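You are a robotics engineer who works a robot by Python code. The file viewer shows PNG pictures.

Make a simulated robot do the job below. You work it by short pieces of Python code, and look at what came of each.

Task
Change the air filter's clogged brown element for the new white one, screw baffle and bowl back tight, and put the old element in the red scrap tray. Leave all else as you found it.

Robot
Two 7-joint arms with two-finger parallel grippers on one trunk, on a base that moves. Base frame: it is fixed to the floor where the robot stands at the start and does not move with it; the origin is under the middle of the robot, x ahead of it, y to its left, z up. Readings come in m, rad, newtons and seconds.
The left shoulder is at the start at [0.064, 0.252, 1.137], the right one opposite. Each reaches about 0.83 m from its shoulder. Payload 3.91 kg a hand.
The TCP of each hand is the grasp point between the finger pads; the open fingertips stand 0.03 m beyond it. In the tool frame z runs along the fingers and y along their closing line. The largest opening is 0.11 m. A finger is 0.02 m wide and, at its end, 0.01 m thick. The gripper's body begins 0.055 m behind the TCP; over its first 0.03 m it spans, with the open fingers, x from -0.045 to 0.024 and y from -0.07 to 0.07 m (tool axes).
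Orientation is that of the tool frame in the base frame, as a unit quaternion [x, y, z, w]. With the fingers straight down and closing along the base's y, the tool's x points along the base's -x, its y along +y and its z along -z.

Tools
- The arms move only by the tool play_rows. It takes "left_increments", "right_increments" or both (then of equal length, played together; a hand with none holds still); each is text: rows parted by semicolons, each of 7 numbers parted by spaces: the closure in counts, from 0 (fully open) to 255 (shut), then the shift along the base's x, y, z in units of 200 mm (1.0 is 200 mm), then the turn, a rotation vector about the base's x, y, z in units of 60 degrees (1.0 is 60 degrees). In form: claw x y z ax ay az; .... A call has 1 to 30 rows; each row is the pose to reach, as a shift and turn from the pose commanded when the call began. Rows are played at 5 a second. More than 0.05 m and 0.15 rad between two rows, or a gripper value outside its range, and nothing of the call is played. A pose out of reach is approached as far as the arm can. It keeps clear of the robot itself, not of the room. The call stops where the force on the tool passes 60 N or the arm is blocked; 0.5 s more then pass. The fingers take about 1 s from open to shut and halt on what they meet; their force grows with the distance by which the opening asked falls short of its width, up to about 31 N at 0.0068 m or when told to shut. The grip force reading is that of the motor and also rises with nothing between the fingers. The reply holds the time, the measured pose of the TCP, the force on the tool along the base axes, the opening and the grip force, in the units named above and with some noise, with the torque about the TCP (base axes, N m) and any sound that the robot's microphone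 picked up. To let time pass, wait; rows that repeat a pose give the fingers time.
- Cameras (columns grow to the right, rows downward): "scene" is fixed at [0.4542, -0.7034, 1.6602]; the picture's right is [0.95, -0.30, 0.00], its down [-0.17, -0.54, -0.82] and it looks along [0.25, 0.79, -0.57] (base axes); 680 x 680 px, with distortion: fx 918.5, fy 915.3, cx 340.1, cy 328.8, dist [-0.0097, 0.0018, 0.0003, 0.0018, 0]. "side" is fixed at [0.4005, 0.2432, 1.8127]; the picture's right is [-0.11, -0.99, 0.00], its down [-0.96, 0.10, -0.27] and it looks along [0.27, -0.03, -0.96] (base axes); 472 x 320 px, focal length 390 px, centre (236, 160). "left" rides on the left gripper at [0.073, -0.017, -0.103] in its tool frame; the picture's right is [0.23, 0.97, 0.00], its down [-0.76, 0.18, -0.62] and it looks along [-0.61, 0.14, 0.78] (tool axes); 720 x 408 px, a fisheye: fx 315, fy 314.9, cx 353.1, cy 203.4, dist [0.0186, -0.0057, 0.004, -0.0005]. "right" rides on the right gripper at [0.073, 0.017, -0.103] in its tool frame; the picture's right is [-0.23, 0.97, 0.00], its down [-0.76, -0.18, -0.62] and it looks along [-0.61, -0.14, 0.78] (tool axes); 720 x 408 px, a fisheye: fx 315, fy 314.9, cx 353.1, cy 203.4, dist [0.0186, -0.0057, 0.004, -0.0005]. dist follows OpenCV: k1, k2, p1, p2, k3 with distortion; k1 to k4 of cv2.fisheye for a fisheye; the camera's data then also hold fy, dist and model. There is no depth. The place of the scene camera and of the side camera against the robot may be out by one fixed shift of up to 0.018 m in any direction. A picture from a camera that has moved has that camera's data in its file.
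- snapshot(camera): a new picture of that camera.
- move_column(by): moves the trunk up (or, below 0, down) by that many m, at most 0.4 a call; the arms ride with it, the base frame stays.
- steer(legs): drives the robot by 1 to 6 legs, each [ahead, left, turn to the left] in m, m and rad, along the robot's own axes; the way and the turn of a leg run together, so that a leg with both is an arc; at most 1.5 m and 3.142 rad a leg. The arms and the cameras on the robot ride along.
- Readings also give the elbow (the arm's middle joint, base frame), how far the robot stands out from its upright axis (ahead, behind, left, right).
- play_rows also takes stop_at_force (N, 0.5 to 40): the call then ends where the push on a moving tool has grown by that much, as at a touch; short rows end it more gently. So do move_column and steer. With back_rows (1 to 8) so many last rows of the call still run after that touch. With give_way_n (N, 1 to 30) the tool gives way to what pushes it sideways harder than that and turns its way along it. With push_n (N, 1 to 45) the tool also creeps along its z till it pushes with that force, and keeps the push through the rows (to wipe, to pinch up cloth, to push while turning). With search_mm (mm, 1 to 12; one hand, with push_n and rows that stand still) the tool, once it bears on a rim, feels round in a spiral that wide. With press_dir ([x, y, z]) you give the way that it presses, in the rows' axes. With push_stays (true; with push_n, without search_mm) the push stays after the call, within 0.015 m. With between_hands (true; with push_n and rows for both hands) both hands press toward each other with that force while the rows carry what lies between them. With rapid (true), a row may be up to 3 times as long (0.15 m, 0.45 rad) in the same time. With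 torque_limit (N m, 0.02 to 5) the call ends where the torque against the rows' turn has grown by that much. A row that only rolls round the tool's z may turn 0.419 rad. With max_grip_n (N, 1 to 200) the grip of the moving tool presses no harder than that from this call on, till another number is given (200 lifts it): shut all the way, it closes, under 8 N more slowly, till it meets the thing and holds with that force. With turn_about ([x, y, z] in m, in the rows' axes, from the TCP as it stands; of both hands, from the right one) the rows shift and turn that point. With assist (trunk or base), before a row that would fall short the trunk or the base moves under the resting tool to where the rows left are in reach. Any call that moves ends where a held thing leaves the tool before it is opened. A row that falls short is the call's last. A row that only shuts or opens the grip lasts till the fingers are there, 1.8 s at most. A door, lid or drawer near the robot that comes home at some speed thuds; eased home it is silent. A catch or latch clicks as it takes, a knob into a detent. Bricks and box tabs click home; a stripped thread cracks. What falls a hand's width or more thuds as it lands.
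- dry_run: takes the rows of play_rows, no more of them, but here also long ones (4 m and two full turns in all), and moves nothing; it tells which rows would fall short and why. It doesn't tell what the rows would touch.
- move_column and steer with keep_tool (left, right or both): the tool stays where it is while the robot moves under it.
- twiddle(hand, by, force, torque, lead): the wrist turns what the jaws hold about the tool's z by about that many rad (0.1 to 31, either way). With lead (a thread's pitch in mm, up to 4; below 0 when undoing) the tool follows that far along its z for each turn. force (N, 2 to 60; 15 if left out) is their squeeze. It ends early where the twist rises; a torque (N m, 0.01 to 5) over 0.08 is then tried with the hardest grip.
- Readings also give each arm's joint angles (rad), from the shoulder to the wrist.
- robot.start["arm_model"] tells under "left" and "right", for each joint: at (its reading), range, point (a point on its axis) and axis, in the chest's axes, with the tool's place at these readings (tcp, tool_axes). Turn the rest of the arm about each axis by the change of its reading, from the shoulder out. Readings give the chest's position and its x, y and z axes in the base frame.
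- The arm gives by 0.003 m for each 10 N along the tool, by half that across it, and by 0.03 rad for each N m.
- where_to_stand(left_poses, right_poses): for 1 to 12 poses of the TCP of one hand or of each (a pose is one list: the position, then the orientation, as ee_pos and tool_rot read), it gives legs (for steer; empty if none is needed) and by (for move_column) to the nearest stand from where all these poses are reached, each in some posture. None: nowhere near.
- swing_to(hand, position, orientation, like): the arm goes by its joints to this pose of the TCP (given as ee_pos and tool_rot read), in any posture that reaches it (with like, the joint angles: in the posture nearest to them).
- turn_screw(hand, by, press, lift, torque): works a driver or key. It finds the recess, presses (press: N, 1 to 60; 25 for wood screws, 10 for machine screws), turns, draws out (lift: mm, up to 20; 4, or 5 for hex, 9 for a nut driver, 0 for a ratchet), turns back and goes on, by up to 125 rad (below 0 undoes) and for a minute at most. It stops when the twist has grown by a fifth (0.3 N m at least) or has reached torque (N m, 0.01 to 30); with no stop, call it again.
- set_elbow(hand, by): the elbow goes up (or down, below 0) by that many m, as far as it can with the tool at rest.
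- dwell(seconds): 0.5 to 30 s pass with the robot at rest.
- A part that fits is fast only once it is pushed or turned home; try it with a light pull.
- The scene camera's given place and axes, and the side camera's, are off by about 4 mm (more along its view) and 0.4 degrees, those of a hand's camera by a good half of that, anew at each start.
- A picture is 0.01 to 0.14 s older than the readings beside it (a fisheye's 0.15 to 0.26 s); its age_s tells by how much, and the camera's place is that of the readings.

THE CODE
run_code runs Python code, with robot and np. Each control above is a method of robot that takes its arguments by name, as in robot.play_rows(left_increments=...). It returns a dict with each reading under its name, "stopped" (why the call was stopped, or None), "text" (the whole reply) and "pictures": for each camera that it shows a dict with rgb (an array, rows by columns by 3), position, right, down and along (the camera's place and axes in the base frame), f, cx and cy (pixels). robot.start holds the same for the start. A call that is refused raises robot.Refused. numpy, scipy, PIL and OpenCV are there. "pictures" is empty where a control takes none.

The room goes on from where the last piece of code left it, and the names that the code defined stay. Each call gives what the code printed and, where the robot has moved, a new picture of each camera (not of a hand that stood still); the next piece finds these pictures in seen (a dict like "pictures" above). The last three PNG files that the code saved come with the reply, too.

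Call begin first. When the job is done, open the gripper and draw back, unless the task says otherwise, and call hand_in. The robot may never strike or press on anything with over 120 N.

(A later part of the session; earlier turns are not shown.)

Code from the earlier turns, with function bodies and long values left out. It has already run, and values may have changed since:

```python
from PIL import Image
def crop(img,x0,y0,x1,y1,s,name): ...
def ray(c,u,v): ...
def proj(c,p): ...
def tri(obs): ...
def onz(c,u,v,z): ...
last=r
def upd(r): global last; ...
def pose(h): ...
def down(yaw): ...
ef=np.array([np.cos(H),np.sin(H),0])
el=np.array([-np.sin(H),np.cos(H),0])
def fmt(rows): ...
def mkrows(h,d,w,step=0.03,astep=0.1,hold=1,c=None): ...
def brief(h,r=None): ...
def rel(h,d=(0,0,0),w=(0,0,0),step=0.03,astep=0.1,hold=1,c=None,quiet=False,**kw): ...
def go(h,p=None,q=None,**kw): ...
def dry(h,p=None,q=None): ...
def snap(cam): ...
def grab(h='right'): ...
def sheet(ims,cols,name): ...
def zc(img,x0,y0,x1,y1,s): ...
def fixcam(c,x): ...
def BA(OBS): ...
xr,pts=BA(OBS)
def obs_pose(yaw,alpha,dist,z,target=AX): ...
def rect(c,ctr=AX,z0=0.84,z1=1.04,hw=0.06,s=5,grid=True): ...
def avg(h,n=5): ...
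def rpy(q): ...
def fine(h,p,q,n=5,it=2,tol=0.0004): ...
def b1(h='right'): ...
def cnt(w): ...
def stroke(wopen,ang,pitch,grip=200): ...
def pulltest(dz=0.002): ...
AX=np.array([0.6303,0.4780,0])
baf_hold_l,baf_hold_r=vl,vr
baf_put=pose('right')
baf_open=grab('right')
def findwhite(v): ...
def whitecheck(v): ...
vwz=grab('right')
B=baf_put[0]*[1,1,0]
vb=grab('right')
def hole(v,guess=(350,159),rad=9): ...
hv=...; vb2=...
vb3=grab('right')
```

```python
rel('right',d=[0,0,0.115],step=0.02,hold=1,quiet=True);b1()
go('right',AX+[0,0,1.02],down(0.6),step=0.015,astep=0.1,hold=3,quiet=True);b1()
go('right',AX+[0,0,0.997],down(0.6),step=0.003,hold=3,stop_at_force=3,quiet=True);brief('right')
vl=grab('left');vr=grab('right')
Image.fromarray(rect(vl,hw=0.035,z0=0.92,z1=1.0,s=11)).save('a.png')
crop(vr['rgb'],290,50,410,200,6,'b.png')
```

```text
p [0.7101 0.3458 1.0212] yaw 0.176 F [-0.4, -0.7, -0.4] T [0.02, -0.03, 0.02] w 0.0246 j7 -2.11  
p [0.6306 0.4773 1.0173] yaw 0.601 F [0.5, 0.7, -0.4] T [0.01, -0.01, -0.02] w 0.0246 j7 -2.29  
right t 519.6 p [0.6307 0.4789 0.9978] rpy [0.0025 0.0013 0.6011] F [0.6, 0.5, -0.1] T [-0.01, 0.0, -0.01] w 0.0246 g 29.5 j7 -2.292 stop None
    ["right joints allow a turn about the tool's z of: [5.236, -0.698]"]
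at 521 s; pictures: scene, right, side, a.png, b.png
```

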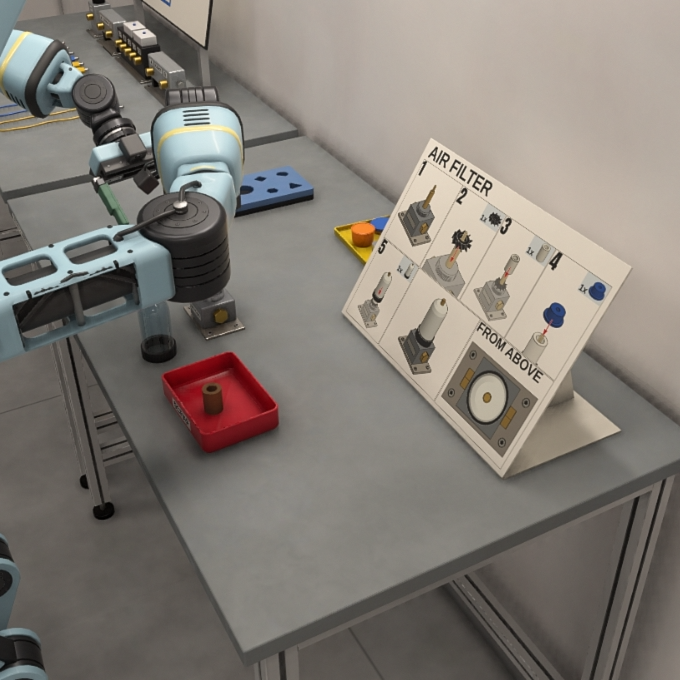

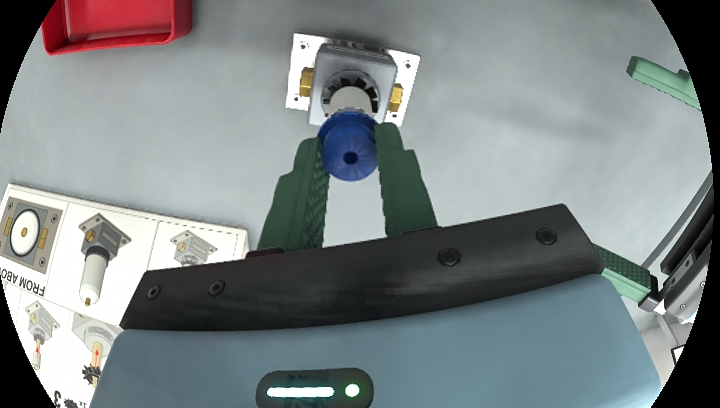

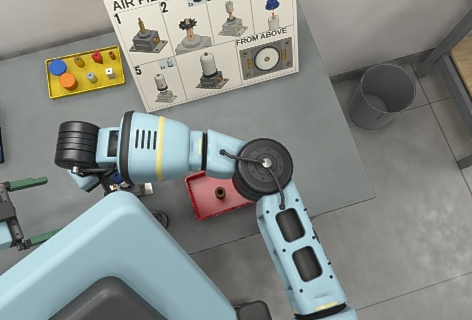

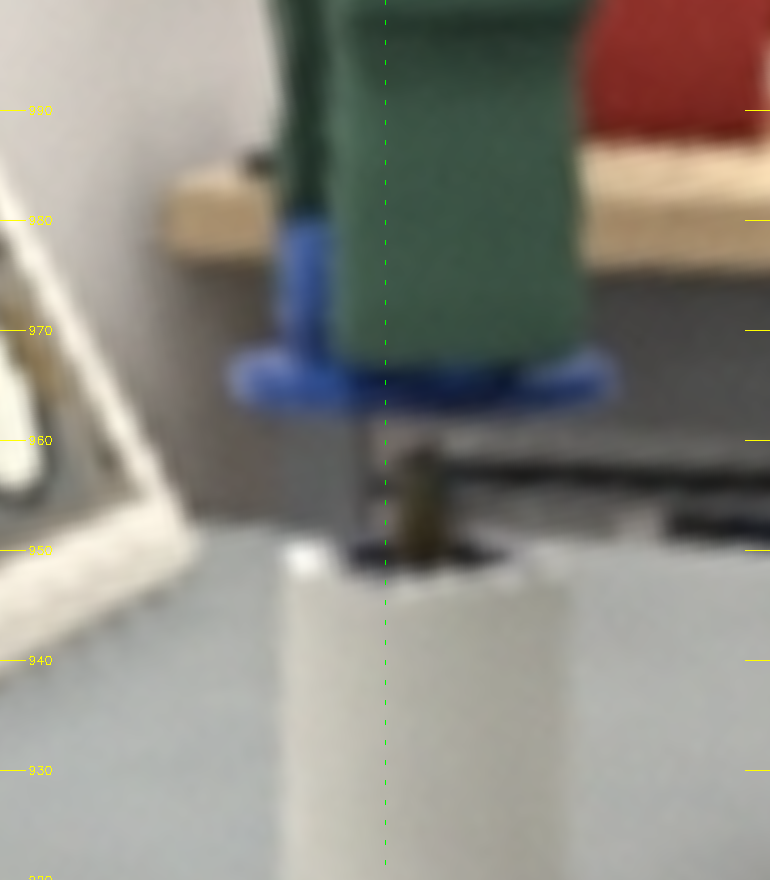

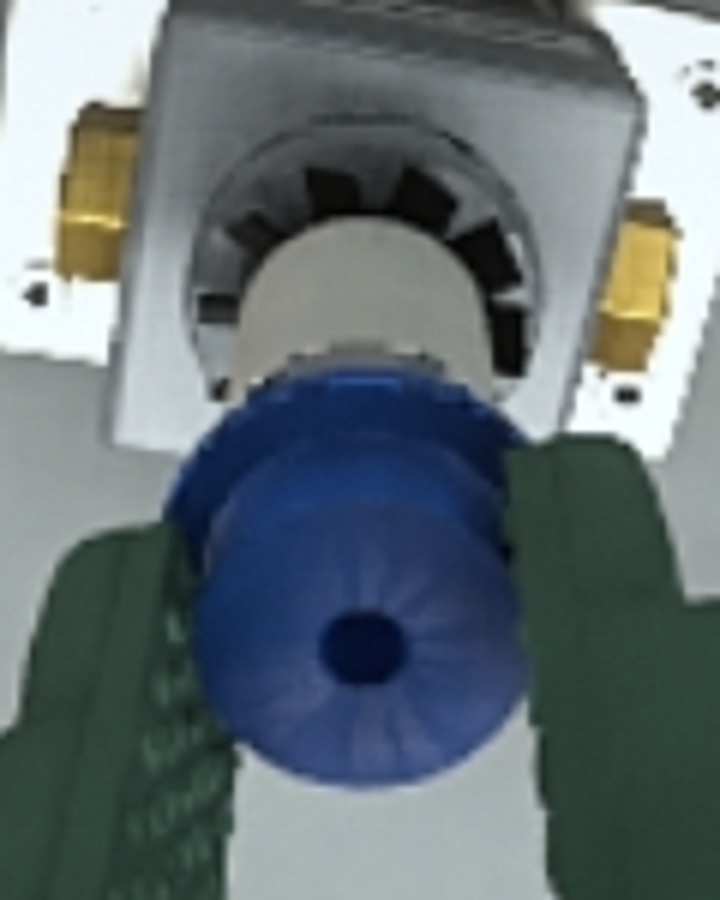

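```python
rel('right',d=[0.0002,-0.0007,-0.002],hold=2,quiet=True);b1()
rel('right',d=[0,0,-0.013],step=0.0005,hold=2,stop_at_force=3,quiet=True);b1()
vl=grab('left');b1()
Image.fromarray(rect(vl,hw=0.035,z0=0.92,z1=1.0,s=11)).save('a.png')
```

```text
p [0.6301 0.4783 0.9959] yaw 0.601 F [0.5, 0.2, 0.2] T [0.0, -0.01, -0.02] w 0.0246 j7 -2.288  
p [0.6293 0.4787 0.987 ] yaw 0.603 F [-0.4, 1.5, 0.7] T [0.0, 0.02, 0.04] w 0.0241 j7 -2.288 stopped in row 18 (right hand): the force on the tool changed by as much as was asked; the commanded pose now lies on the row's line, as far along as the tool got 
p [0.6292 0.4787 0.987 ] yaw 0.601 F [0.9, 3.3, -0.3] T [0.06, -0.01, -0.02] w 0.0241 j7 -2.286
at 526 s; pictures: scene, right, side, a.png
```

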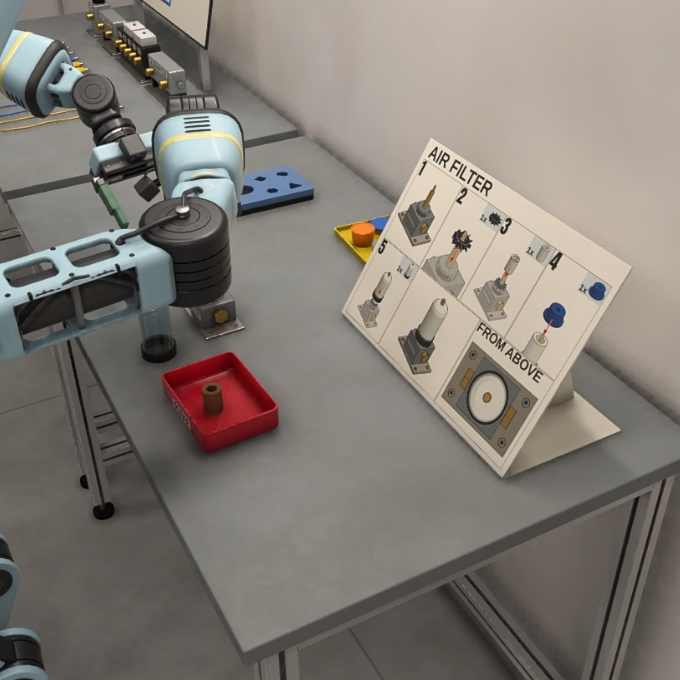

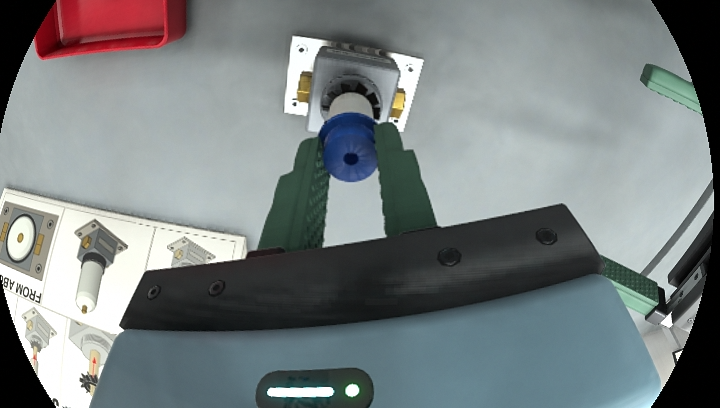

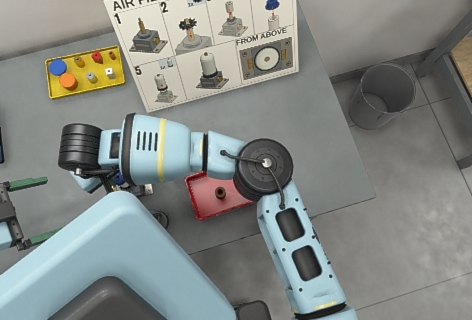

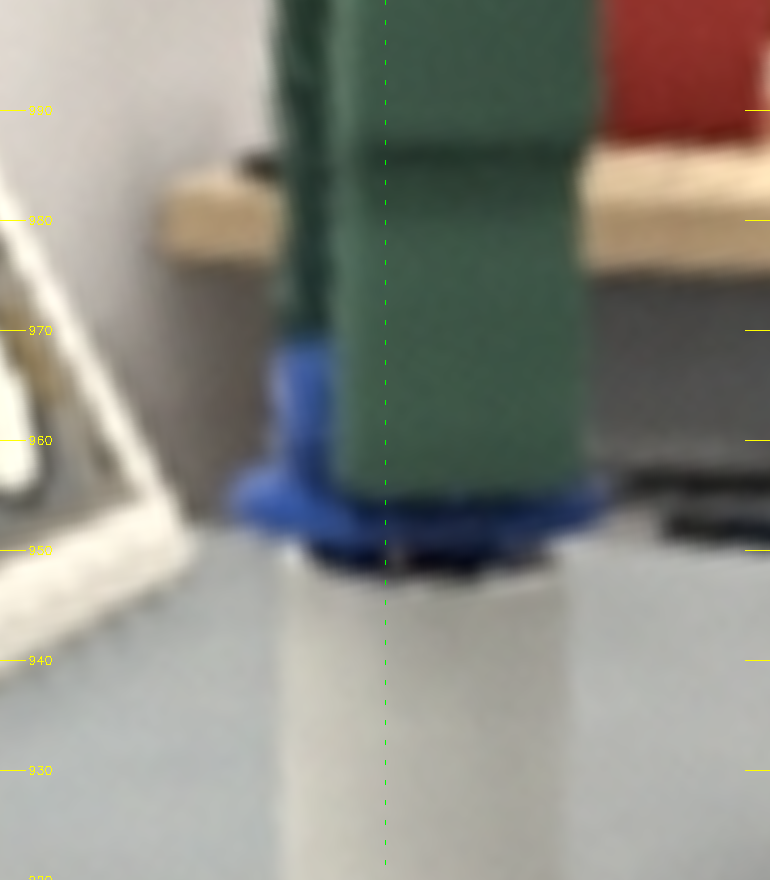

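```python
rel('right',d=[0.0001,0.0005,-0.0012],hold=4,quiet=True);b1()
tin=0
for i in range(5):
    y0=rpy(pose('right')[1])[2]
    rel('right',d=[0,0,-0.001*0.6/6.283],w=[0,0,-0.6],astep=0.08,hold=4,quiet=True,torque_limit=0.15); b1()
    tin+=y0-rpy(pose('right')[1])[2]
    if last['stopped']: break
print(tin)
vl=grab('left')
Image.fromarray(rect(vl,hw=0.035,z0=0.92,z1=1.0,s=11)).save('a.png')
```

```text
p [0.6293 0.4787 0.987 ] yaw 0.601 F [0.0, 1.0, 2.1] T [-0.01, -0.04, -0.01] w 0.0241 j7 -2.286  
p [0.6292 0.4789 0.9869] yaw -0.000 F [-1.7, 0.9, 2.6] T [-0.08, -0.04, 0.0] w 0.0242 j7 -1.688  
p [0.6293 0.479  0.9866] yaw -0.601 F [-2.0, 0.9, 3.5] T [-0.11, 0.06, 0.0] w 0.0242 j7 -1.087  
p [0.6293 0.479  0.9865] yaw -1.201 F [-2.5, 1.5, 0.3] T [-0.03, -0.03, 0.04] w 0.0242 j7 -0.485  
p [0.6293 0.4774 0.9868] yaw -1.796 F [-2.6, 1.2, 2.4] T [0.05, 0.23, 0.0] w 0.0242 j7 0.108  
p [0.6294 0.4773 0.9867] yaw -2.394 F [-2.8, 1.0, 2.7] T [0.09, 0.21, -0.01] w 0.0242 j7 0.709  
2.995448807116417
at 540 s; pictures: scene, right, side, a.png
```

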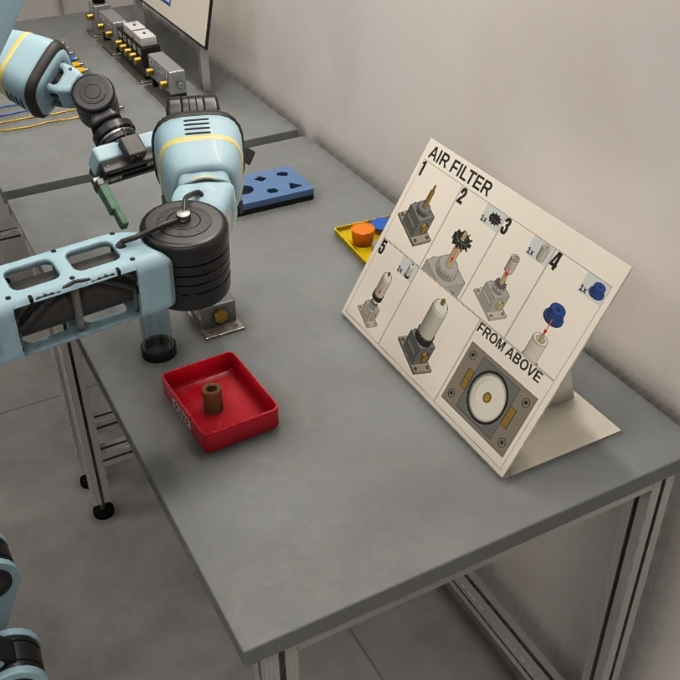

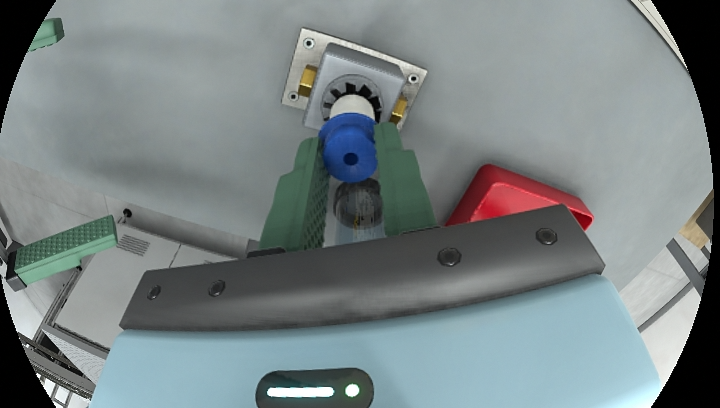

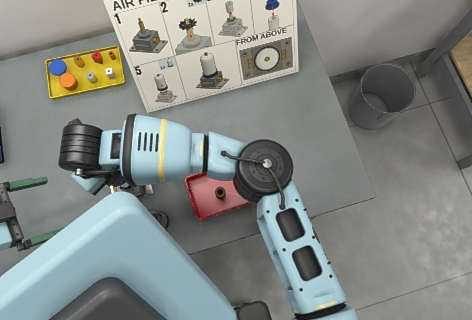

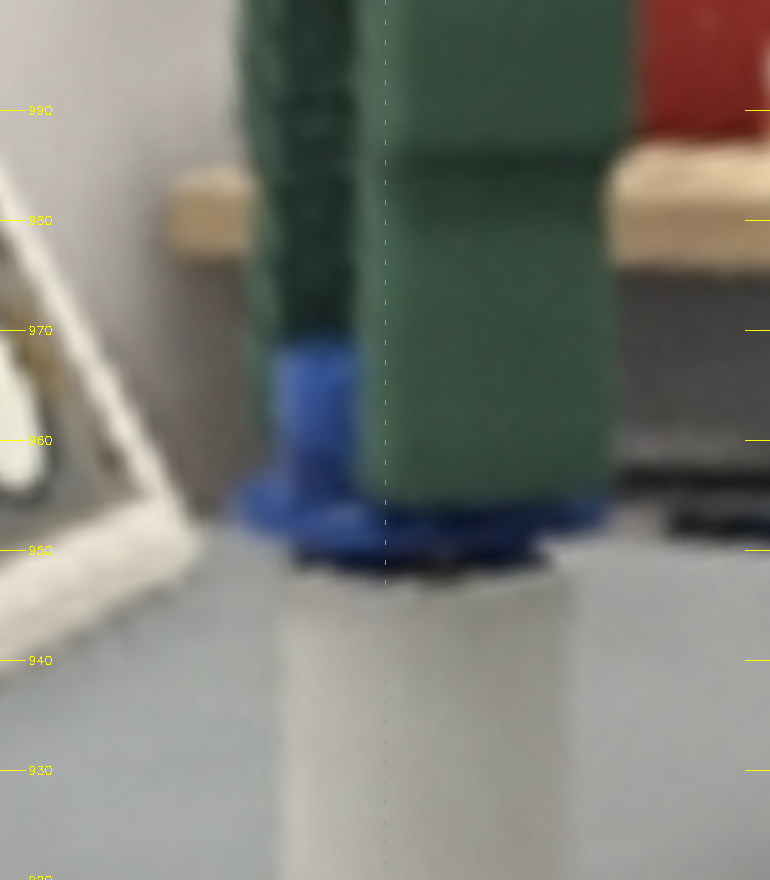

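```python
rel('right',d=[-0.0003,0.0001,0.0012],hold=4,quiet=True);b1()
rel('right',d=[0,0,0.002],hold=5,quiet=True);b1(); print(last.get('right_mean force'))
rel('right',d=[0,0,-0.002],hold=4,quiet=True);b1()
```

```text
p [0.6293 0.4773 0.9867] yaw -2.394 F [1.0, 0.0, -0.2] T [0.13, 0.21, 0.0] w 0.0242 j7 0.71  
p [0.6293 0.4773 0.9867] yaw -2.394 F [1.4, 3.0, -6.3] T [0.16, 0.11, -0.03] w 0.0242 j7 0.714  
[0.92, 2.97, -6.68]
p [0.6293 0.4772 0.9867] yaw -2.394 F [0.9, 3.3, -2.9] T [0.07, 0.07, -0.02] w 0.024 j7 0.712
at 544 s; pictures: scene, side
```

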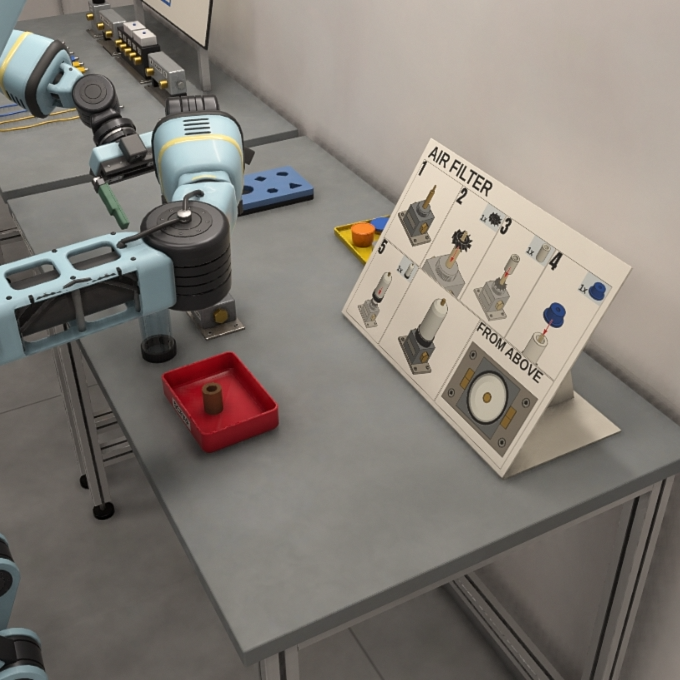

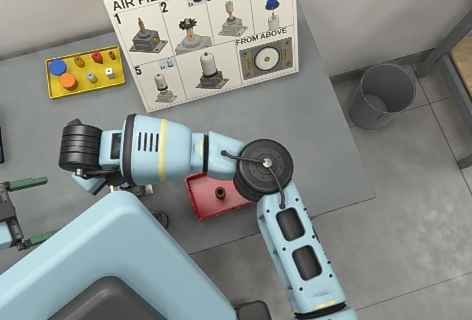

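```python
def yawnow(): return rpy(pose('right')[1])[2]
def regrip(wopen,yaw=0.6,d=(0,0,0)):
    rel('right',c=cnt(wopen),hold=3,quiet=True)
    rel('right',d=d,w=[0,0,(yaw-yawnow())],astep=0.14,hold=2,quiet=True)
    rel('right',c=255,hold=4,quiet=True,max_grip_n=200); b1()
def turn_in(ang,pitch,tl,n=2,astep=0.1):
    t=0
    for k in range(n):
        y0=yawnow()
        rel('right',d=[0,0,-pitch*ang/n/6.283],w=[0,0,-ang/n],astep=astep,hold=3,quiet=True,torque_limit=tl); st=last['stopped']; b1()
        t+=y0-yawnow()
        if st: return t,True
    return t,False
for s in range(6):
    regrip(0.035)
    t,st=turn_in(3.0,0.001,0.14); tin+=t; print('total',tin)
    if st: break
vl=grab('left')
Image.fromarray(rect(vl,hw=0.035,z0=0.92,z1=1.0,s=11)).save('a.png')
```

```text
p [0.6302 0.4771 0.9879] yaw 0.597 F [0.5, 0.2, 0.4] T [0.0, -0.01, 0.02] w 0.0245 j7 -2.283  
p [0.6302 0.4774 0.9877] yaw -0.909 F [0.1, 0.0, 0.1] T [-0.05, -0.01, -0.01] w 0.0245 j7 -0.778  
p [0.6304 0.4774 0.9875] yaw -2.410 F [0.6, 0.5, 2.3] T [0.0, -0.01, 0.0] w 0.0245 j7 0.726  
total 6.001692667974788
p [0.6295 0.4788 0.9868] yaw 0.607 F [0.6, -0.6, -0.2] T [-0.01, -0.03, -0.01] w 0.0248 j7 -2.293  
p [0.6294 0.4787 0.9866] yaw -0.900 F [0.7, 0.2, 1.1] T [-0.01, 0.04, -0.07] w 0.0248 j7 -0.787  
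p [0.6293 0.4787 0.9863] yaw -2.394 F [0.1, -0.2, -0.4] T [0.02, -0.03, -0.01] w 0.0248 j7 0.712  
total 9.003452384446891
p [0.63   0.4792 0.9866] yaw 0.603 F [-1.1, 0.1, -0.8] T [0.02, 0.02, 0.01] w 0.0249 j7 -2.293  
p [0.6297 0.477  0.9858] yaw -0.896 F [-1.3, 0.2, 1.2] T [-0.02, 0.04, -0.03] w 0.0249 j7 -0.789  
p [0.6292 0.4774 0.986 ] yaw -2.399 F [-2.1, 0.1, 0.7] T [-0.04, 0.0, -0.02] w 0.0249 j7 0.714  
total 12.005254098009594
p [0.6301 0.4776 0.9867] yaw 0.599 F [-0.1, 0.2, -0.7] T [0.04, 0.02, -0.03] w 0.0239 j7 -2.288  
p [0.6301 0.4773 0.9864] yaw -0.907 F [-0.4, -0.9, 0.3] T [0.05, 0.07, -0.02] w 0.0238 j7 -0.782  
p [0.63   0.4787 0.9851] yaw -2.403 F [-0.3, 0.1, 0.3] T [0.07, 0.05, -0.01] w 0.0242 j7 0.724  
total 15.007102762754931
p [0.6304 0.479  0.9852] yaw 0.601 F [0.3, -0.1, 0.3] T [0.13, 0.06, 0.04] w 0.0241 j7 -2.286  
p [0.6303 0.4786 0.9849] yaw -0.902 F [0.4, 0.2, -0.6] T [0.02, 0.15, -0.01] w 0.0238 j7 -0.785  
p [0.63   0.4787 0.9847] yaw -2.401 F [0.5, -1.4, 0.1] T [0.14, 0.07, -0.05] w 0.0238 j7 0.717  
total 18.00885759296925
p [0.6308 0.4778 0.9839] yaw 0.605 F [-1.4, 0.7, 0.1] T [0.09, 0.0, 0.03] w 0.0247 j7 -2.292  
p [0.6306 0.4777 0.9837] yaw -0.900 F [-0.4, 0.2, 0.3] T [-0.01, 0.03, -0.01] w 0.0247 j7 -0.785  
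p [0.6305 0.4778 0.9835] yaw -2.394 F [0.8, -0.4, 0.3] T [0.02, -0.03, -0.01] w 0.0247 j7 0.712  
total 21.00811496852601
at 634 s; pictures: scene, side, a.png
```

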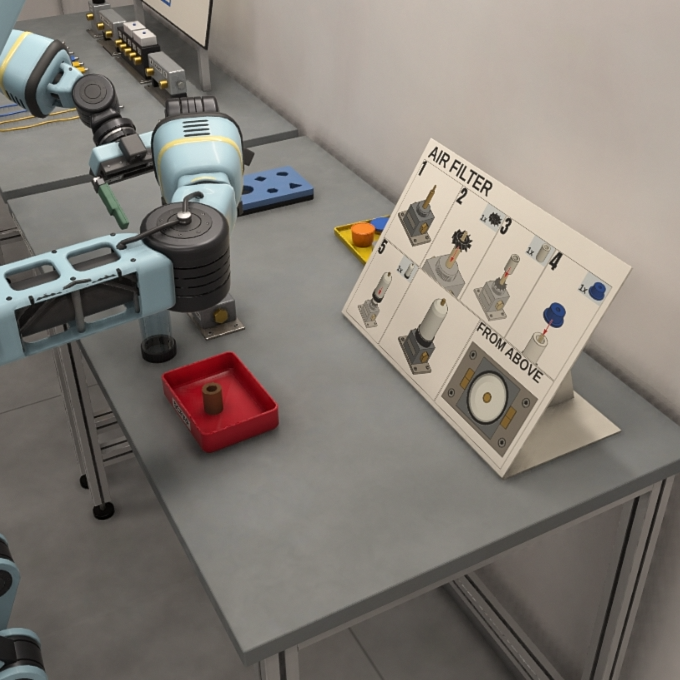

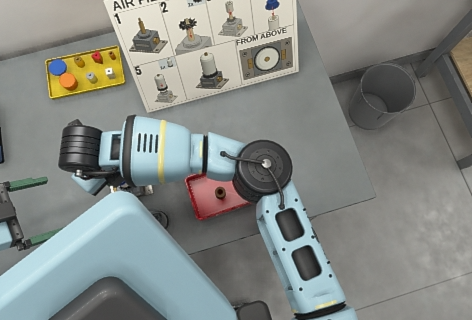

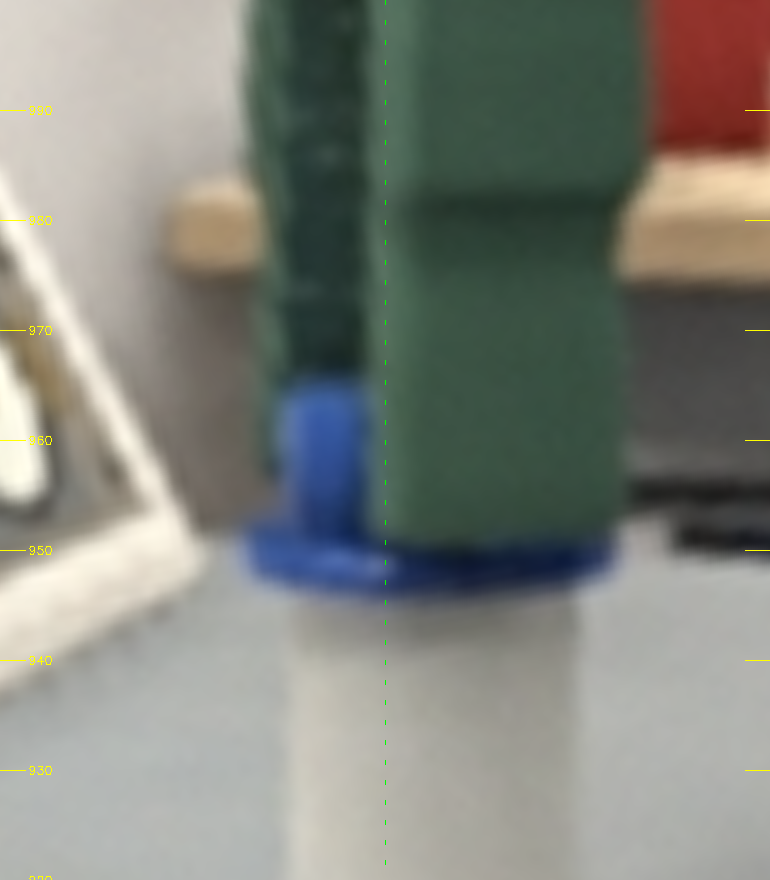

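```python
def tz(n=4):
    v=[last['right_ft_torque'][2]]
    for i in range(n-1):
        upd(robot.dwell(seconds=0.5)); v.append(last['right_ft_torque'][2])
    return float(np.mean(v))
def creep(step,pitch,thr,tl,nmax=30):
    global tin
    for i in range(nmax):
        y0=yawnow()
        if y0-step<-2.75: return 'range'
        rel('right',d=[0,0,-pitch*step/6.283],w=[0,0,-step],astep=0.04,hold=2,quiet=True,torque_limit=tl); st=last['stopped']
        snd=[l for l in last['text'].split('\n') if not l.startswith(('left','right','clock','trunk','robot x','stands','chest'))]
        T=tz(); tin+=y0-yawnow()
        print('tot %.2f T %.3f'%(tin,T),'F',last['right_contact_force'],'z',last['right_ee_pos'][2],snd or '')
        if T>thr or st: return 'tight'
    return 'n'
regrip(0.035)
res=creep(0.2,0.001,0.06,0.2); print(res)
if res=='range':
    regrip(0.035); res=creep(0.15,0.001,0.06,0.2); print(res)
```

```text
p [0.6305 0.4777 0.9837] yaw 0.599 F [0.6, 0.1, -0.3] T [0.01, 0.01, 0.03] w 0.0249 j7 -2.286  
tot 21.21 T -0.005 F [-0.2, 0.2, 0.0] z 0.9837 
tot 21.41 T 0.010 F [-2.7, -0.3, 0.4] z 0.9836 
tot 21.61 T 0.015 F [-2.2, 0.5, 0.2] z 0.9836 
tot 21.81 T -0.005 F [-0.8, 0.2, -0.2] z 0.9836 
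tot 22.01 T 0.005 F [0.1, 0.3, -0.8] z 0.9835 
tot 22.21 T 0.003 F [-2.6, 0.1, -0.3] z 0.9835 
tot 22.41 T 0.022 F [-2.6, -0.9, 0.3] z 0.9835 
tot 22.61 T -0.000 F [-0.7, -0.1, -0.2] z 0.9834 
tot 22.81 T 0.010 F [0.1, 0.7, 0.3] z 0.9834 
tot 23.01 T 0.003 F [-0.8, -0.1, 0.4] z 0.9846 
tot 23.21 T 0.030 F [-3.2, 0.4, -0.8] z 0.9845 
tot 23.41 T 0.002 F [-2.7, 0.5, 0.0] z 0.9845 
tot 23.61 T -0.020 F [-0.7, -0.6, -2.9] z 0.9845 
tot 23.80 T 0.020 F [-2.1, -0.1, 1.0] z 0.9845 
tot 24.01 T 0.007 F [-1.0, -1.4, -3.5] z 0.9844 
tot 24.21 T 0.000 F [-1.4, -0.8, -3.3] z 0.9844 
range
p [0.6306 0.4774 0.9851] yaw 0.597 F [1.3, 3.3, 0.1] T [0.04, 0.04, 0.01] w 0.0248 j7 -2.285  
tot 24.35 T 0.048 F [0.9, 2.8, 0.6] z 0.9851 
tot 24.50 T 0.013 F [0.2, -1.0, 0.6] z 0.9851 
tot 24.65 T 0.050 F [2.8, 2.6, 0.1] z 0.9851 
tot 24.80 T 0.022 F [-0.2, -0.1, -0.3] z 0.9851 
tot 24.95 T 0.030 F [-0.3, 0.5, -0.6] z 0.9851 
tot 25.11 T 0.040 F [0.3, -0.5, -0.5] z 0.985 
tot 25.25 T 0.038 F [0.0, 0.8, -0.1] z 0.985 
tot 25.38 T -0.055 F [0.7, 1.4, -0.2] z 0.985 ['stopped in row 5 (right hand): the torque grew by the amount asked; the commanded pose is now the measured one']
tight
at 727 s; pictures: scene, right, side
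```

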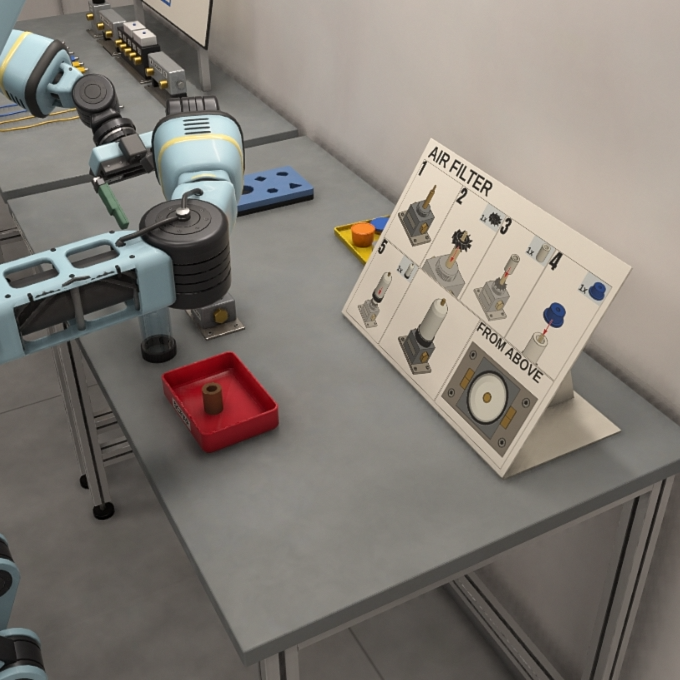

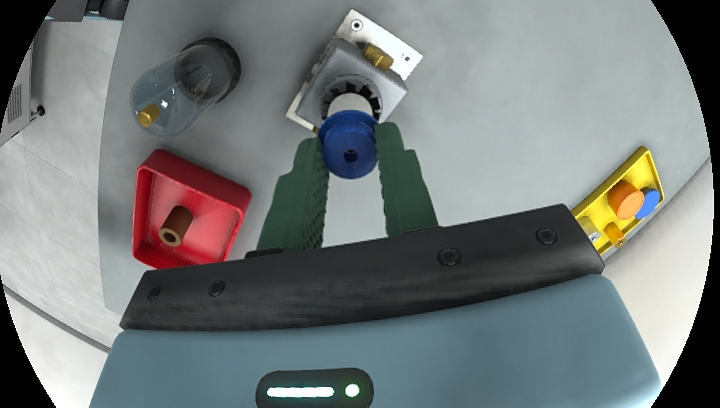

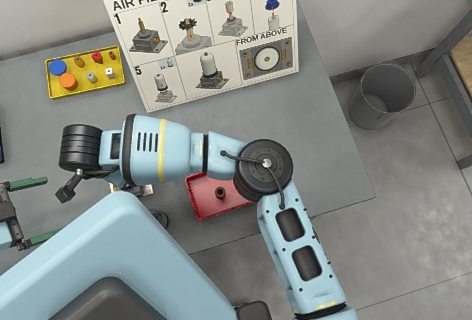

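```python
for i in range(16):
    y0=yawnow()
    rel('right',w=[0,0,-0.006],hold=2,quiet=True)
    snd=[l for l in last['text'].split('\n') if not l.startswith(('left','right','clock','trunk','robot x','stands','chest'))]
    T=tz(5); tin+=y0-yawnow()
    print('tot %.3f T %.3f'%(tin,T),'F',last['right_contact_force'],last['right_joint angles'][6],snd or '')
    if T>0.2 or snd: break
```

```text
tot 25.383 T -0.026 F [0.3, -0.6, -0.3] -1.103 
tot 25.393 T 0.060 F [0.2, 0.5, 0.0] -1.096 
tot 25.399 T 0.072 F [-0.4, 0.2, 0.8] -1.089 
tot 25.410 T 0.066 F [0.4, -1.2, -0.1] -1.082 
tot 25.410 T 0.038 F [-0.2, -0.1, -1.0] -1.082 
tot 25.416 T 0.056 F [0.1, -1.0, -1.2] -1.075 
tot 25.422 T 0.060 F [0.2, -0.6, 0.0] -1.066 
tot 25.429 T 0.090 F [0.3, 0.7, 0.9] -1.059 
tot 25.437 T 0.076 F [-0.4, 0.5, 0.7] -1.052 
tot 25.437 T 0.040 F [0.1, -0.3, 0.4] -1.052 
tot 25.446 T 0.072 F [0.2, -0.4, 0.3] -1.045 
tot 25.452 T 0.052 F [0.4, -0.9, -0.1] -1.037 
tot 25.460 T 0.062 F [-0.5, 0.3, 0.1] -1.03 
tot 25.466 T 0.068 F [0.6, 0.5, 0.7] -1.023 
tot 25.475 T 0.074 F [0.1, -0.4, -0.1] -1.016 
tot 25.475 T 0.036 F [-0.5, 0.0, -0.2] -1.016
at 770 s; pictures: scene, right, side
```

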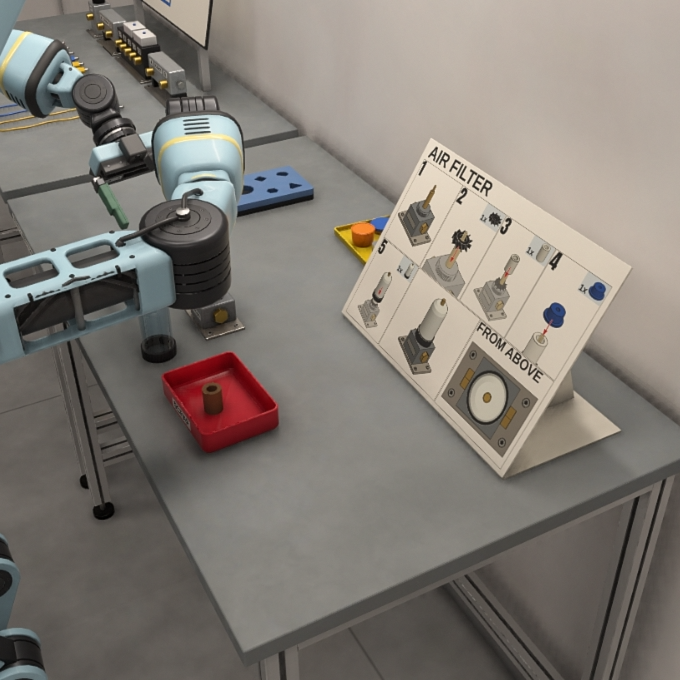

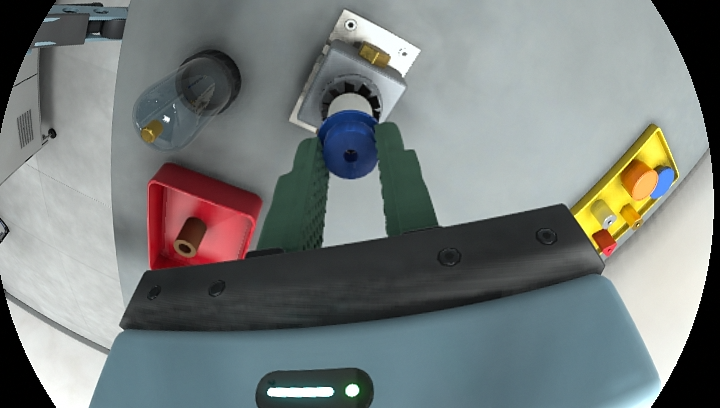

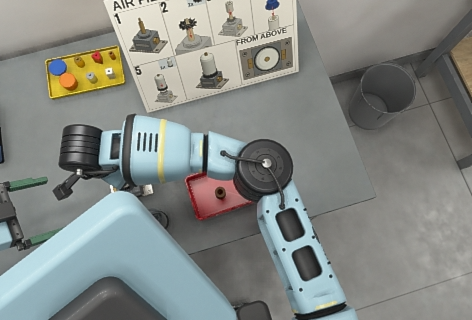

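```python
def snug(step,thr,n,pitch):
    global tin
    for i in range(n):
        y0=yawnow()
        if y0-step<-2.9: return 'range'
        rel('right',d=[0,0,-pitch*step/6.283],w=[0,0,-step],astep=0.015,hold=2,quiet=True)
        snd=[l for l in last['text'].split('\n') if not l.startswith(('left','right','clock','trunk','robot x','stands','chest'))]
        T=tz(4); tin+=y0-yawnow()
        print('tot %.3f T %.3f'%(tin,T),'F',last['right_contact_force'],last['right_joint angles'][6],last['right_grip_width'],snd or '')
        if T>thr or snd: return 'tight'
print(snug(0.02,0.17,45,0.001))
```

```text
tot 25.499 T 0.088 F [0.3, -0.1, 0.1] -0.991 0.0249 
tot 25.515 T 0.068 F [0.4, -1.2, -0.3] -0.974 0.0249 
tot 25.537 T 0.105 F [0.4, -0.3, -0.2] -0.949 0.0249 
tot 25.554 T 0.080 F [-0.7, -0.5, -0.3] -0.934 0.0249 
tot 25.578 T 0.095 F [0.2, -0.3, -0.8] -0.909 0.0249 
tot 25.597 T 0.080 F [0.1, 0.0, 0.2] -0.894 0.0249 
tot 25.619 T 0.050 F [0.4, 0.4, -0.2] -0.869 0.0249 
tot 25.636 T 0.070 F [-0.2, 1.0, 0.3] -0.853 0.0249 
tot 25.660 T 0.070 F [-0.6, -0.1, 1.3] -0.829 0.0248 
tot 25.678 T 0.068 F [0.0, 0.1, -0.1] -0.812 0.0248 
tot 25.696 T 0.095 F [-3.0, -0.1, 0.5] -0.794 0.0248 
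tot 25.720 T 0.067 F [-0.4, -0.1, 0.0] -0.771 0.0248 
tot 25.734 T 0.073 F [-0.1, 0.5, 1.0] -0.754 0.0248 
tot 25.756 T 0.083 F [-0.3, 0.2, 0.9] -0.731 0.0248 
tot 25.777 T 0.070 F [0.3, 0.2, 0.2] -0.714 0.0248 
tot 25.802 T 0.088 F [0.3, -0.5, -1.6] -0.688 0.0248 
tot 25.820 T 0.087 F [-0.1, 0.0, -0.9] -0.67 0.0248 
tot 25.836 T 0.077 F [0.1, -0.5, 0.5] -0.653 0.0247 
tot 25.859 T 0.090 F [0.0, -0.3, -0.3] -0.634 0.0247 
tot 25.878 T 0.077 F [-0.3, -0.4, -1.1] -0.611 0.0247 
tot 25.900 T 0.060 F [0.5, 0.2, 0.5] -0.588 0.0246 
tot 25.917 T 0.055 F [0.1, -0.5, 0.0] -0.572 0.0246 
tot 25.941 T 0.070 F [0.3, 0.3, 0.1] -0.546 0.0244 
tot 25.962 T 0.037 F [0.6, 0.1, 0.6] -0.529 0.0244 
tot 25.981 T 0.055 F [-0.7, -0.1, -0.7] -0.51 0.0245 
tot 25.996 T 0.025 F [-0.5, 0.5, 0.1] -0.492 0.0244 
tot 26.017 T -0.013 F [-0.8, 0.0, -0.8] -0.471 0.0241 
tot 26.039 T -0.025 F [1.2, -0.6, -0.2] -0.45 0.024 
tot 26.056 T 0.017 F [0.1, 0.4, -0.7] -0.431 0.0238 
tot 26.077 T 0.062 F [-0.5, 0.3, 0.2] -0.412 0.0238 
tot 26.099 T 0.045 F [0.7, -0.4, 0.5] -0.393 0.0237 
tot 26.116 T 0.072 F [-1.0, -0.1, 1.2] -0.375 0.0237 
tot 26.137 T 0.088 F [-0.6, 0.9, -0.4] -0.353 0.0237 
tot 26.154 T 0.080 F [-0.2, 0.1, 0.4] -0.335 0.0237 
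tot 26.180 T 0.085 F [0.8, -0.3, 0.6] -0.311 0.0237 
tot 26.201 T 0.105 F [-0.2, -0.1, -0.4] -0.288 0.0237 
tot 26.217 T 0.095 F [0.6, -0.1, -0.2] -0.272 0.0237 
tot 26.238 T 0.100 F [-0.1, 0.1, 0.4] -0.251 0.0237 
tot 26.262 T 0.115 F [0.3, 0.1, -0.3] -0.23 0.0237 
tot 26.281 T 0.115 F [0.8, 0.0, -1.2] -0.208 0.0237 
tot 26.300 T 0.117 F [-0.5, -0.8, 0.7] -0.188 0.0237 
tot 26.316 T 0.103 F [0.6, 0.2, 0.7] -0.173 0.0237 
tot 26.336 T 0.113 F [-2.2, 0.7, 0.0] -0.154 0.0237 
tot 26.361 T 0.120 F [-3.2, 0.1, 0.7] -0.133 0.0237 
tot 26.377 T 0.105 F [-2.9, -0.1, -0.3] -0.115 0.0237 
None
at 879 s; pictures: scene, right, side
```

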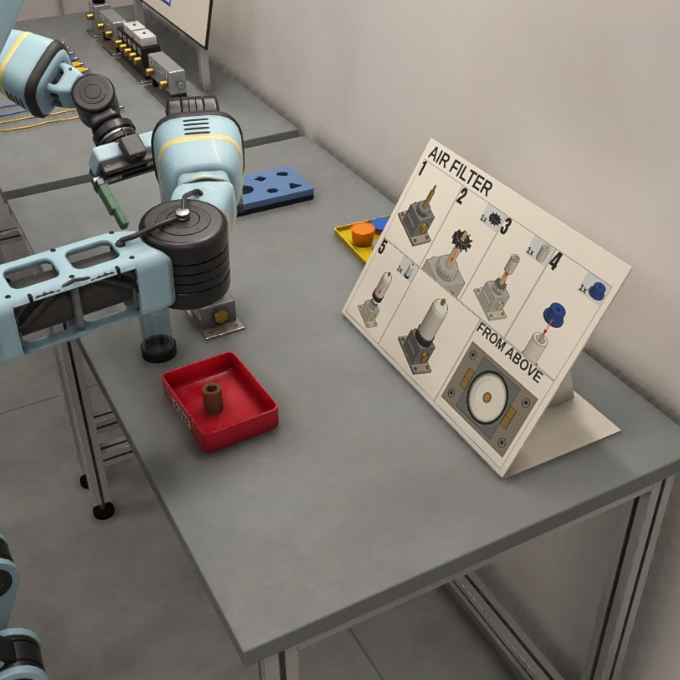

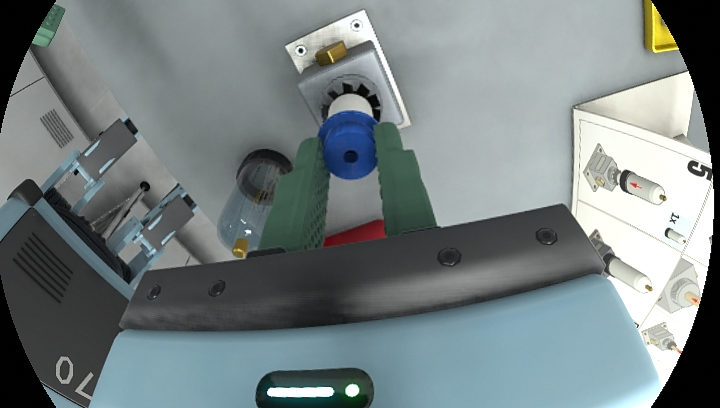

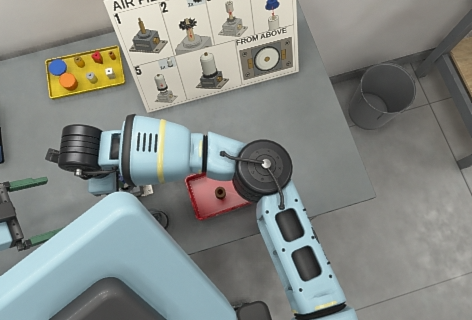

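```python
print(snug(0.015,0.19,30,0.001))
```

```text
tot 26.392 T 0.105 F [-3.0, 0.6, 0.4] -0.099 0.0237 
tot 26.407 T 0.110 F [-0.2, -0.9, -0.6] -0.084 0.0237 
tot 26.424 T 0.105 F [0.3, -0.7, 0.3] -0.068 0.0237 
tot 26.438 T 0.122 F [0.5, 0.3, -0.2] -0.052 0.0237 
tot 26.456 T 0.118 F [-0.2, -0.2, 0.2] -0.037 0.0237 
tot 26.467 T 0.125 F [0.2, 1.0, 0.1] -0.021 0.0237 
tot 26.483 T 0.107 F [-0.2, 0.0, -0.1] -0.005 0.0237 
tot 26.497 T 0.125 F [0.1, -1.4, 0.2] 0.009 0.0237 
tot 26.516 T 0.110 F [0.4, 0.4, 0.6] 0.024 0.0237 
tot 26.531 T 0.140 F [-0.1, -0.4, 1.6] 0.04 0.0237 
tot 26.547 T 0.125 F [-0.4, 0.1, -0.4] 0.054 0.0239 
tot 26.560 T 0.140 F [-0.4, -0.2, 0.3] 0.07 0.0239 
tot 26.578 T 0.133 F [-0.3, 0.5, 0.4] 0.087 0.0239 
tot 26.588 T 0.125 F [0.4, -1.2, 0.3] 0.098 0.0239 
tot 26.604 T 0.147 F [0.6, -0.2, 0.9] 0.112 0.0239 
tot 26.616 T 0.123 F [-0.3, -0.5, -0.2] 0.127 0.0239 
tot 26.631 T 0.122 F [-4.1, 0.7, -1.3] 0.141 0.0239 
tot 26.649 T 0.120 F [0.4, 0.5, 0.6] 0.157 0.0239 
tot 26.664 T 0.115 F [0.9, 1.3, -0.2] 0.175 0.0239 
tot 26.679 T 0.095 F [1.2, 0.7, -1.0] 0.19 0.0239 
tot 26.694 T 0.125 F [0.2, -0.7, -0.1] 0.206 0.0239 
tot 26.711 T 0.135 F [-2.5, 0.7, 0.6] 0.22 0.0239 
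tot 26.724 T 0.128 F [0.3, -0.9, -0.3] 0.236 0.0239 
tot 26.741 T 0.115 F [-0.2, 0.5, -0.1] 0.251 0.0239 
tot 26.754 T 0.112 F [0.7, 0.3, 0.5] 0.265 0.0239 
tot 26.770 T 0.122 F [0.5, 0.4, 0.0] 0.281 0.0239 
tot 26.784 T 0.103 F [0.3, -0.7, -0.3] 0.297 0.0239 
tot 26.799 T 0.140 F [-2.6, 0.0, -0.5] 0.309 0.0239 
tot 26.816 T 0.150 F [0.3, -0.5, -0.1] 0.326 0.0239 
tot 26.832 T 0.145 F [-2.9, 1.0, 0.5] 0.339 0.0239 
None
at 945 s; pictures: scene, right, side
```

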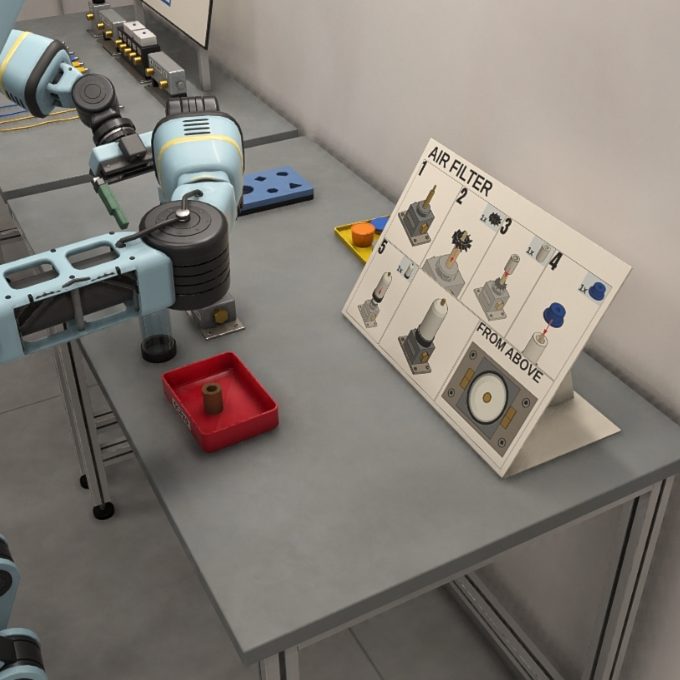

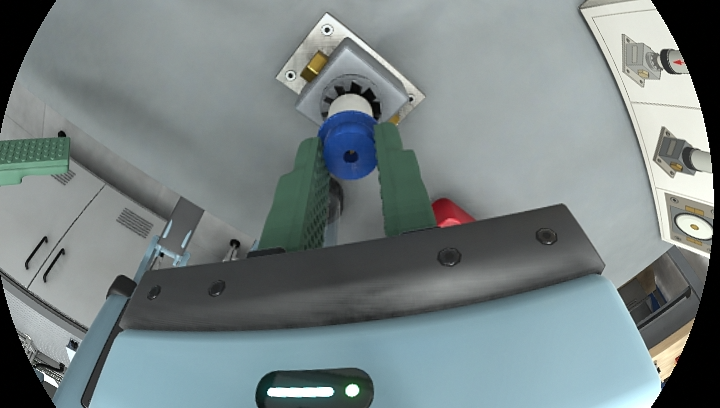

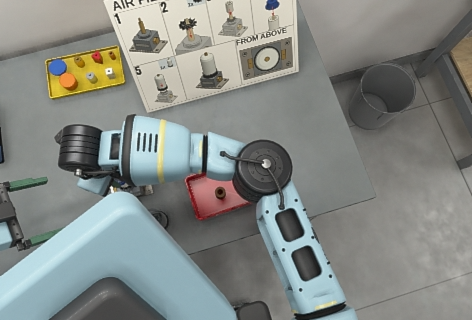

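```python
print(snug(0.015,0.19,45,0.001))
```

```text
tot 26.848 T 0.125 F [-2.1, 1.0, -0.9] 0.354 0.0239 
tot 26.860 T 0.147 F [-2.3, 1.3, -0.2] 0.368 0.0239 
tot 26.876 T 0.135 F [0.2, -0.7, -0.6] 0.387 0.0239 
tot 26.892 T 0.115 F [0.1, 0.1, 0.1] 0.401 0.0239 
tot 26.908 T 0.118 F [0.4, -0.2, -0.2] 0.417 0.0239 
tot 26.922 T 0.132 F [-0.6, 0.0, -0.3] 0.433 0.0239 
tot 26.936 T 0.148 F [-0.1, -0.7, -0.2] 0.447 0.0239 
tot 26.952 T 0.163 F [-4.0, 1.1, -0.7] 0.461 0.0239 
tot 26.968 T 0.165 F [-3.6, 1.7, -0.6] 0.476 0.0239 
tot 26.977 T 0.120 F [-2.9, -0.9, 0.4] 0.483 0.0239 
tot 26.995 T 0.138 F [-3.1, 0.1, 0.1] 0.503 0.0239 
tot 27.010 T 0.140 F [-2.9, -0.3, -0.7] 0.517 0.0239 
tot 27.024 T 0.148 F [-3.4, 1.7, 0.0] 0.531 0.0239 
tot 27.040 T 0.113 F [-3.8, 0.3, -1.8] 0.548 0.0239 
tot 27.053 T 0.147 F [-0.5, -0.3, -0.4] 0.565 0.0239 
tot 27.068 T 0.163 F [0.0, -0.3, -1.2] 0.579 0.0239 
tot 27.084 T 0.130 F [0.9, -0.2, -0.8] 0.595 0.0239 
tot 27.099 T 0.122 F [0.6, 0.6, 0.2] 0.609 0.0239 
tot 27.112 T 0.150 F [-0.1, -0.6, 0.9] 0.625 0.0239 
tot 27.130 T 0.163 F [0.2, 0.1, -0.3] 0.639 0.0239 
tot 27.145 T 0.160 F [-2.9, 0.4, 0.3] 0.651 0.0239 
tot 27.160 T 0.135 F [0.9, -0.5, 0.0] 0.674 0.0239 
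tot 27.175 T 0.170 F [-0.1, -1.3, -0.3] 0.684 0.0239 
tot 27.188 T 0.148 F [-0.3, -0.3, 0.8] 0.7 0.0239 
tot 27.205 T 0.147 F [0.1, -1.0, -0.9] 0.714 0.0239 
tot 27.220 T 0.122 F [0.9, -0.5, 0.4] 0.73 0.0239 
tot 27.236 T 0.133 F [0.0, -0.5, -0.2] 0.744 0.0239 
tot 27.248 T 0.173 F [-3.2, 1.3, 1.0] 0.757 0.0239 
tot 27.263 T 0.135 F [-3.3, 1.7, -0.1] 0.773 0.0239 
tot 27.276 T 0.133 F [-2.7, 0.1, 0.3] 0.785 0.0239 
tot 27.295 T 0.163 F [-3.0, 0.9, -0.2] 0.799 0.0239 
tot 27.308 T 0.163 F [-3.9, 1.9, -0.2] 0.815 0.0239 
tot 27.324 T 0.142 F [-2.4, 1.3, -0.7] 0.829 0.0239 
tot 27.339 T 0.170 F [-3.0, 1.1, -0.2] 0.845 0.0239 
tot 27.351 T 0.145 F [0.2, 0.9, 0.0] 0.86 0.0239 
tot 27.368 T 0.170 F [0.1, 1.2, 0.0] 0.876 0.0239 
tot 27.383 T 0.193 F [1.2, 0.9, -0.3] 0.89 0.0239 
tight
at 1026 s; pictures: scene, right, side
```

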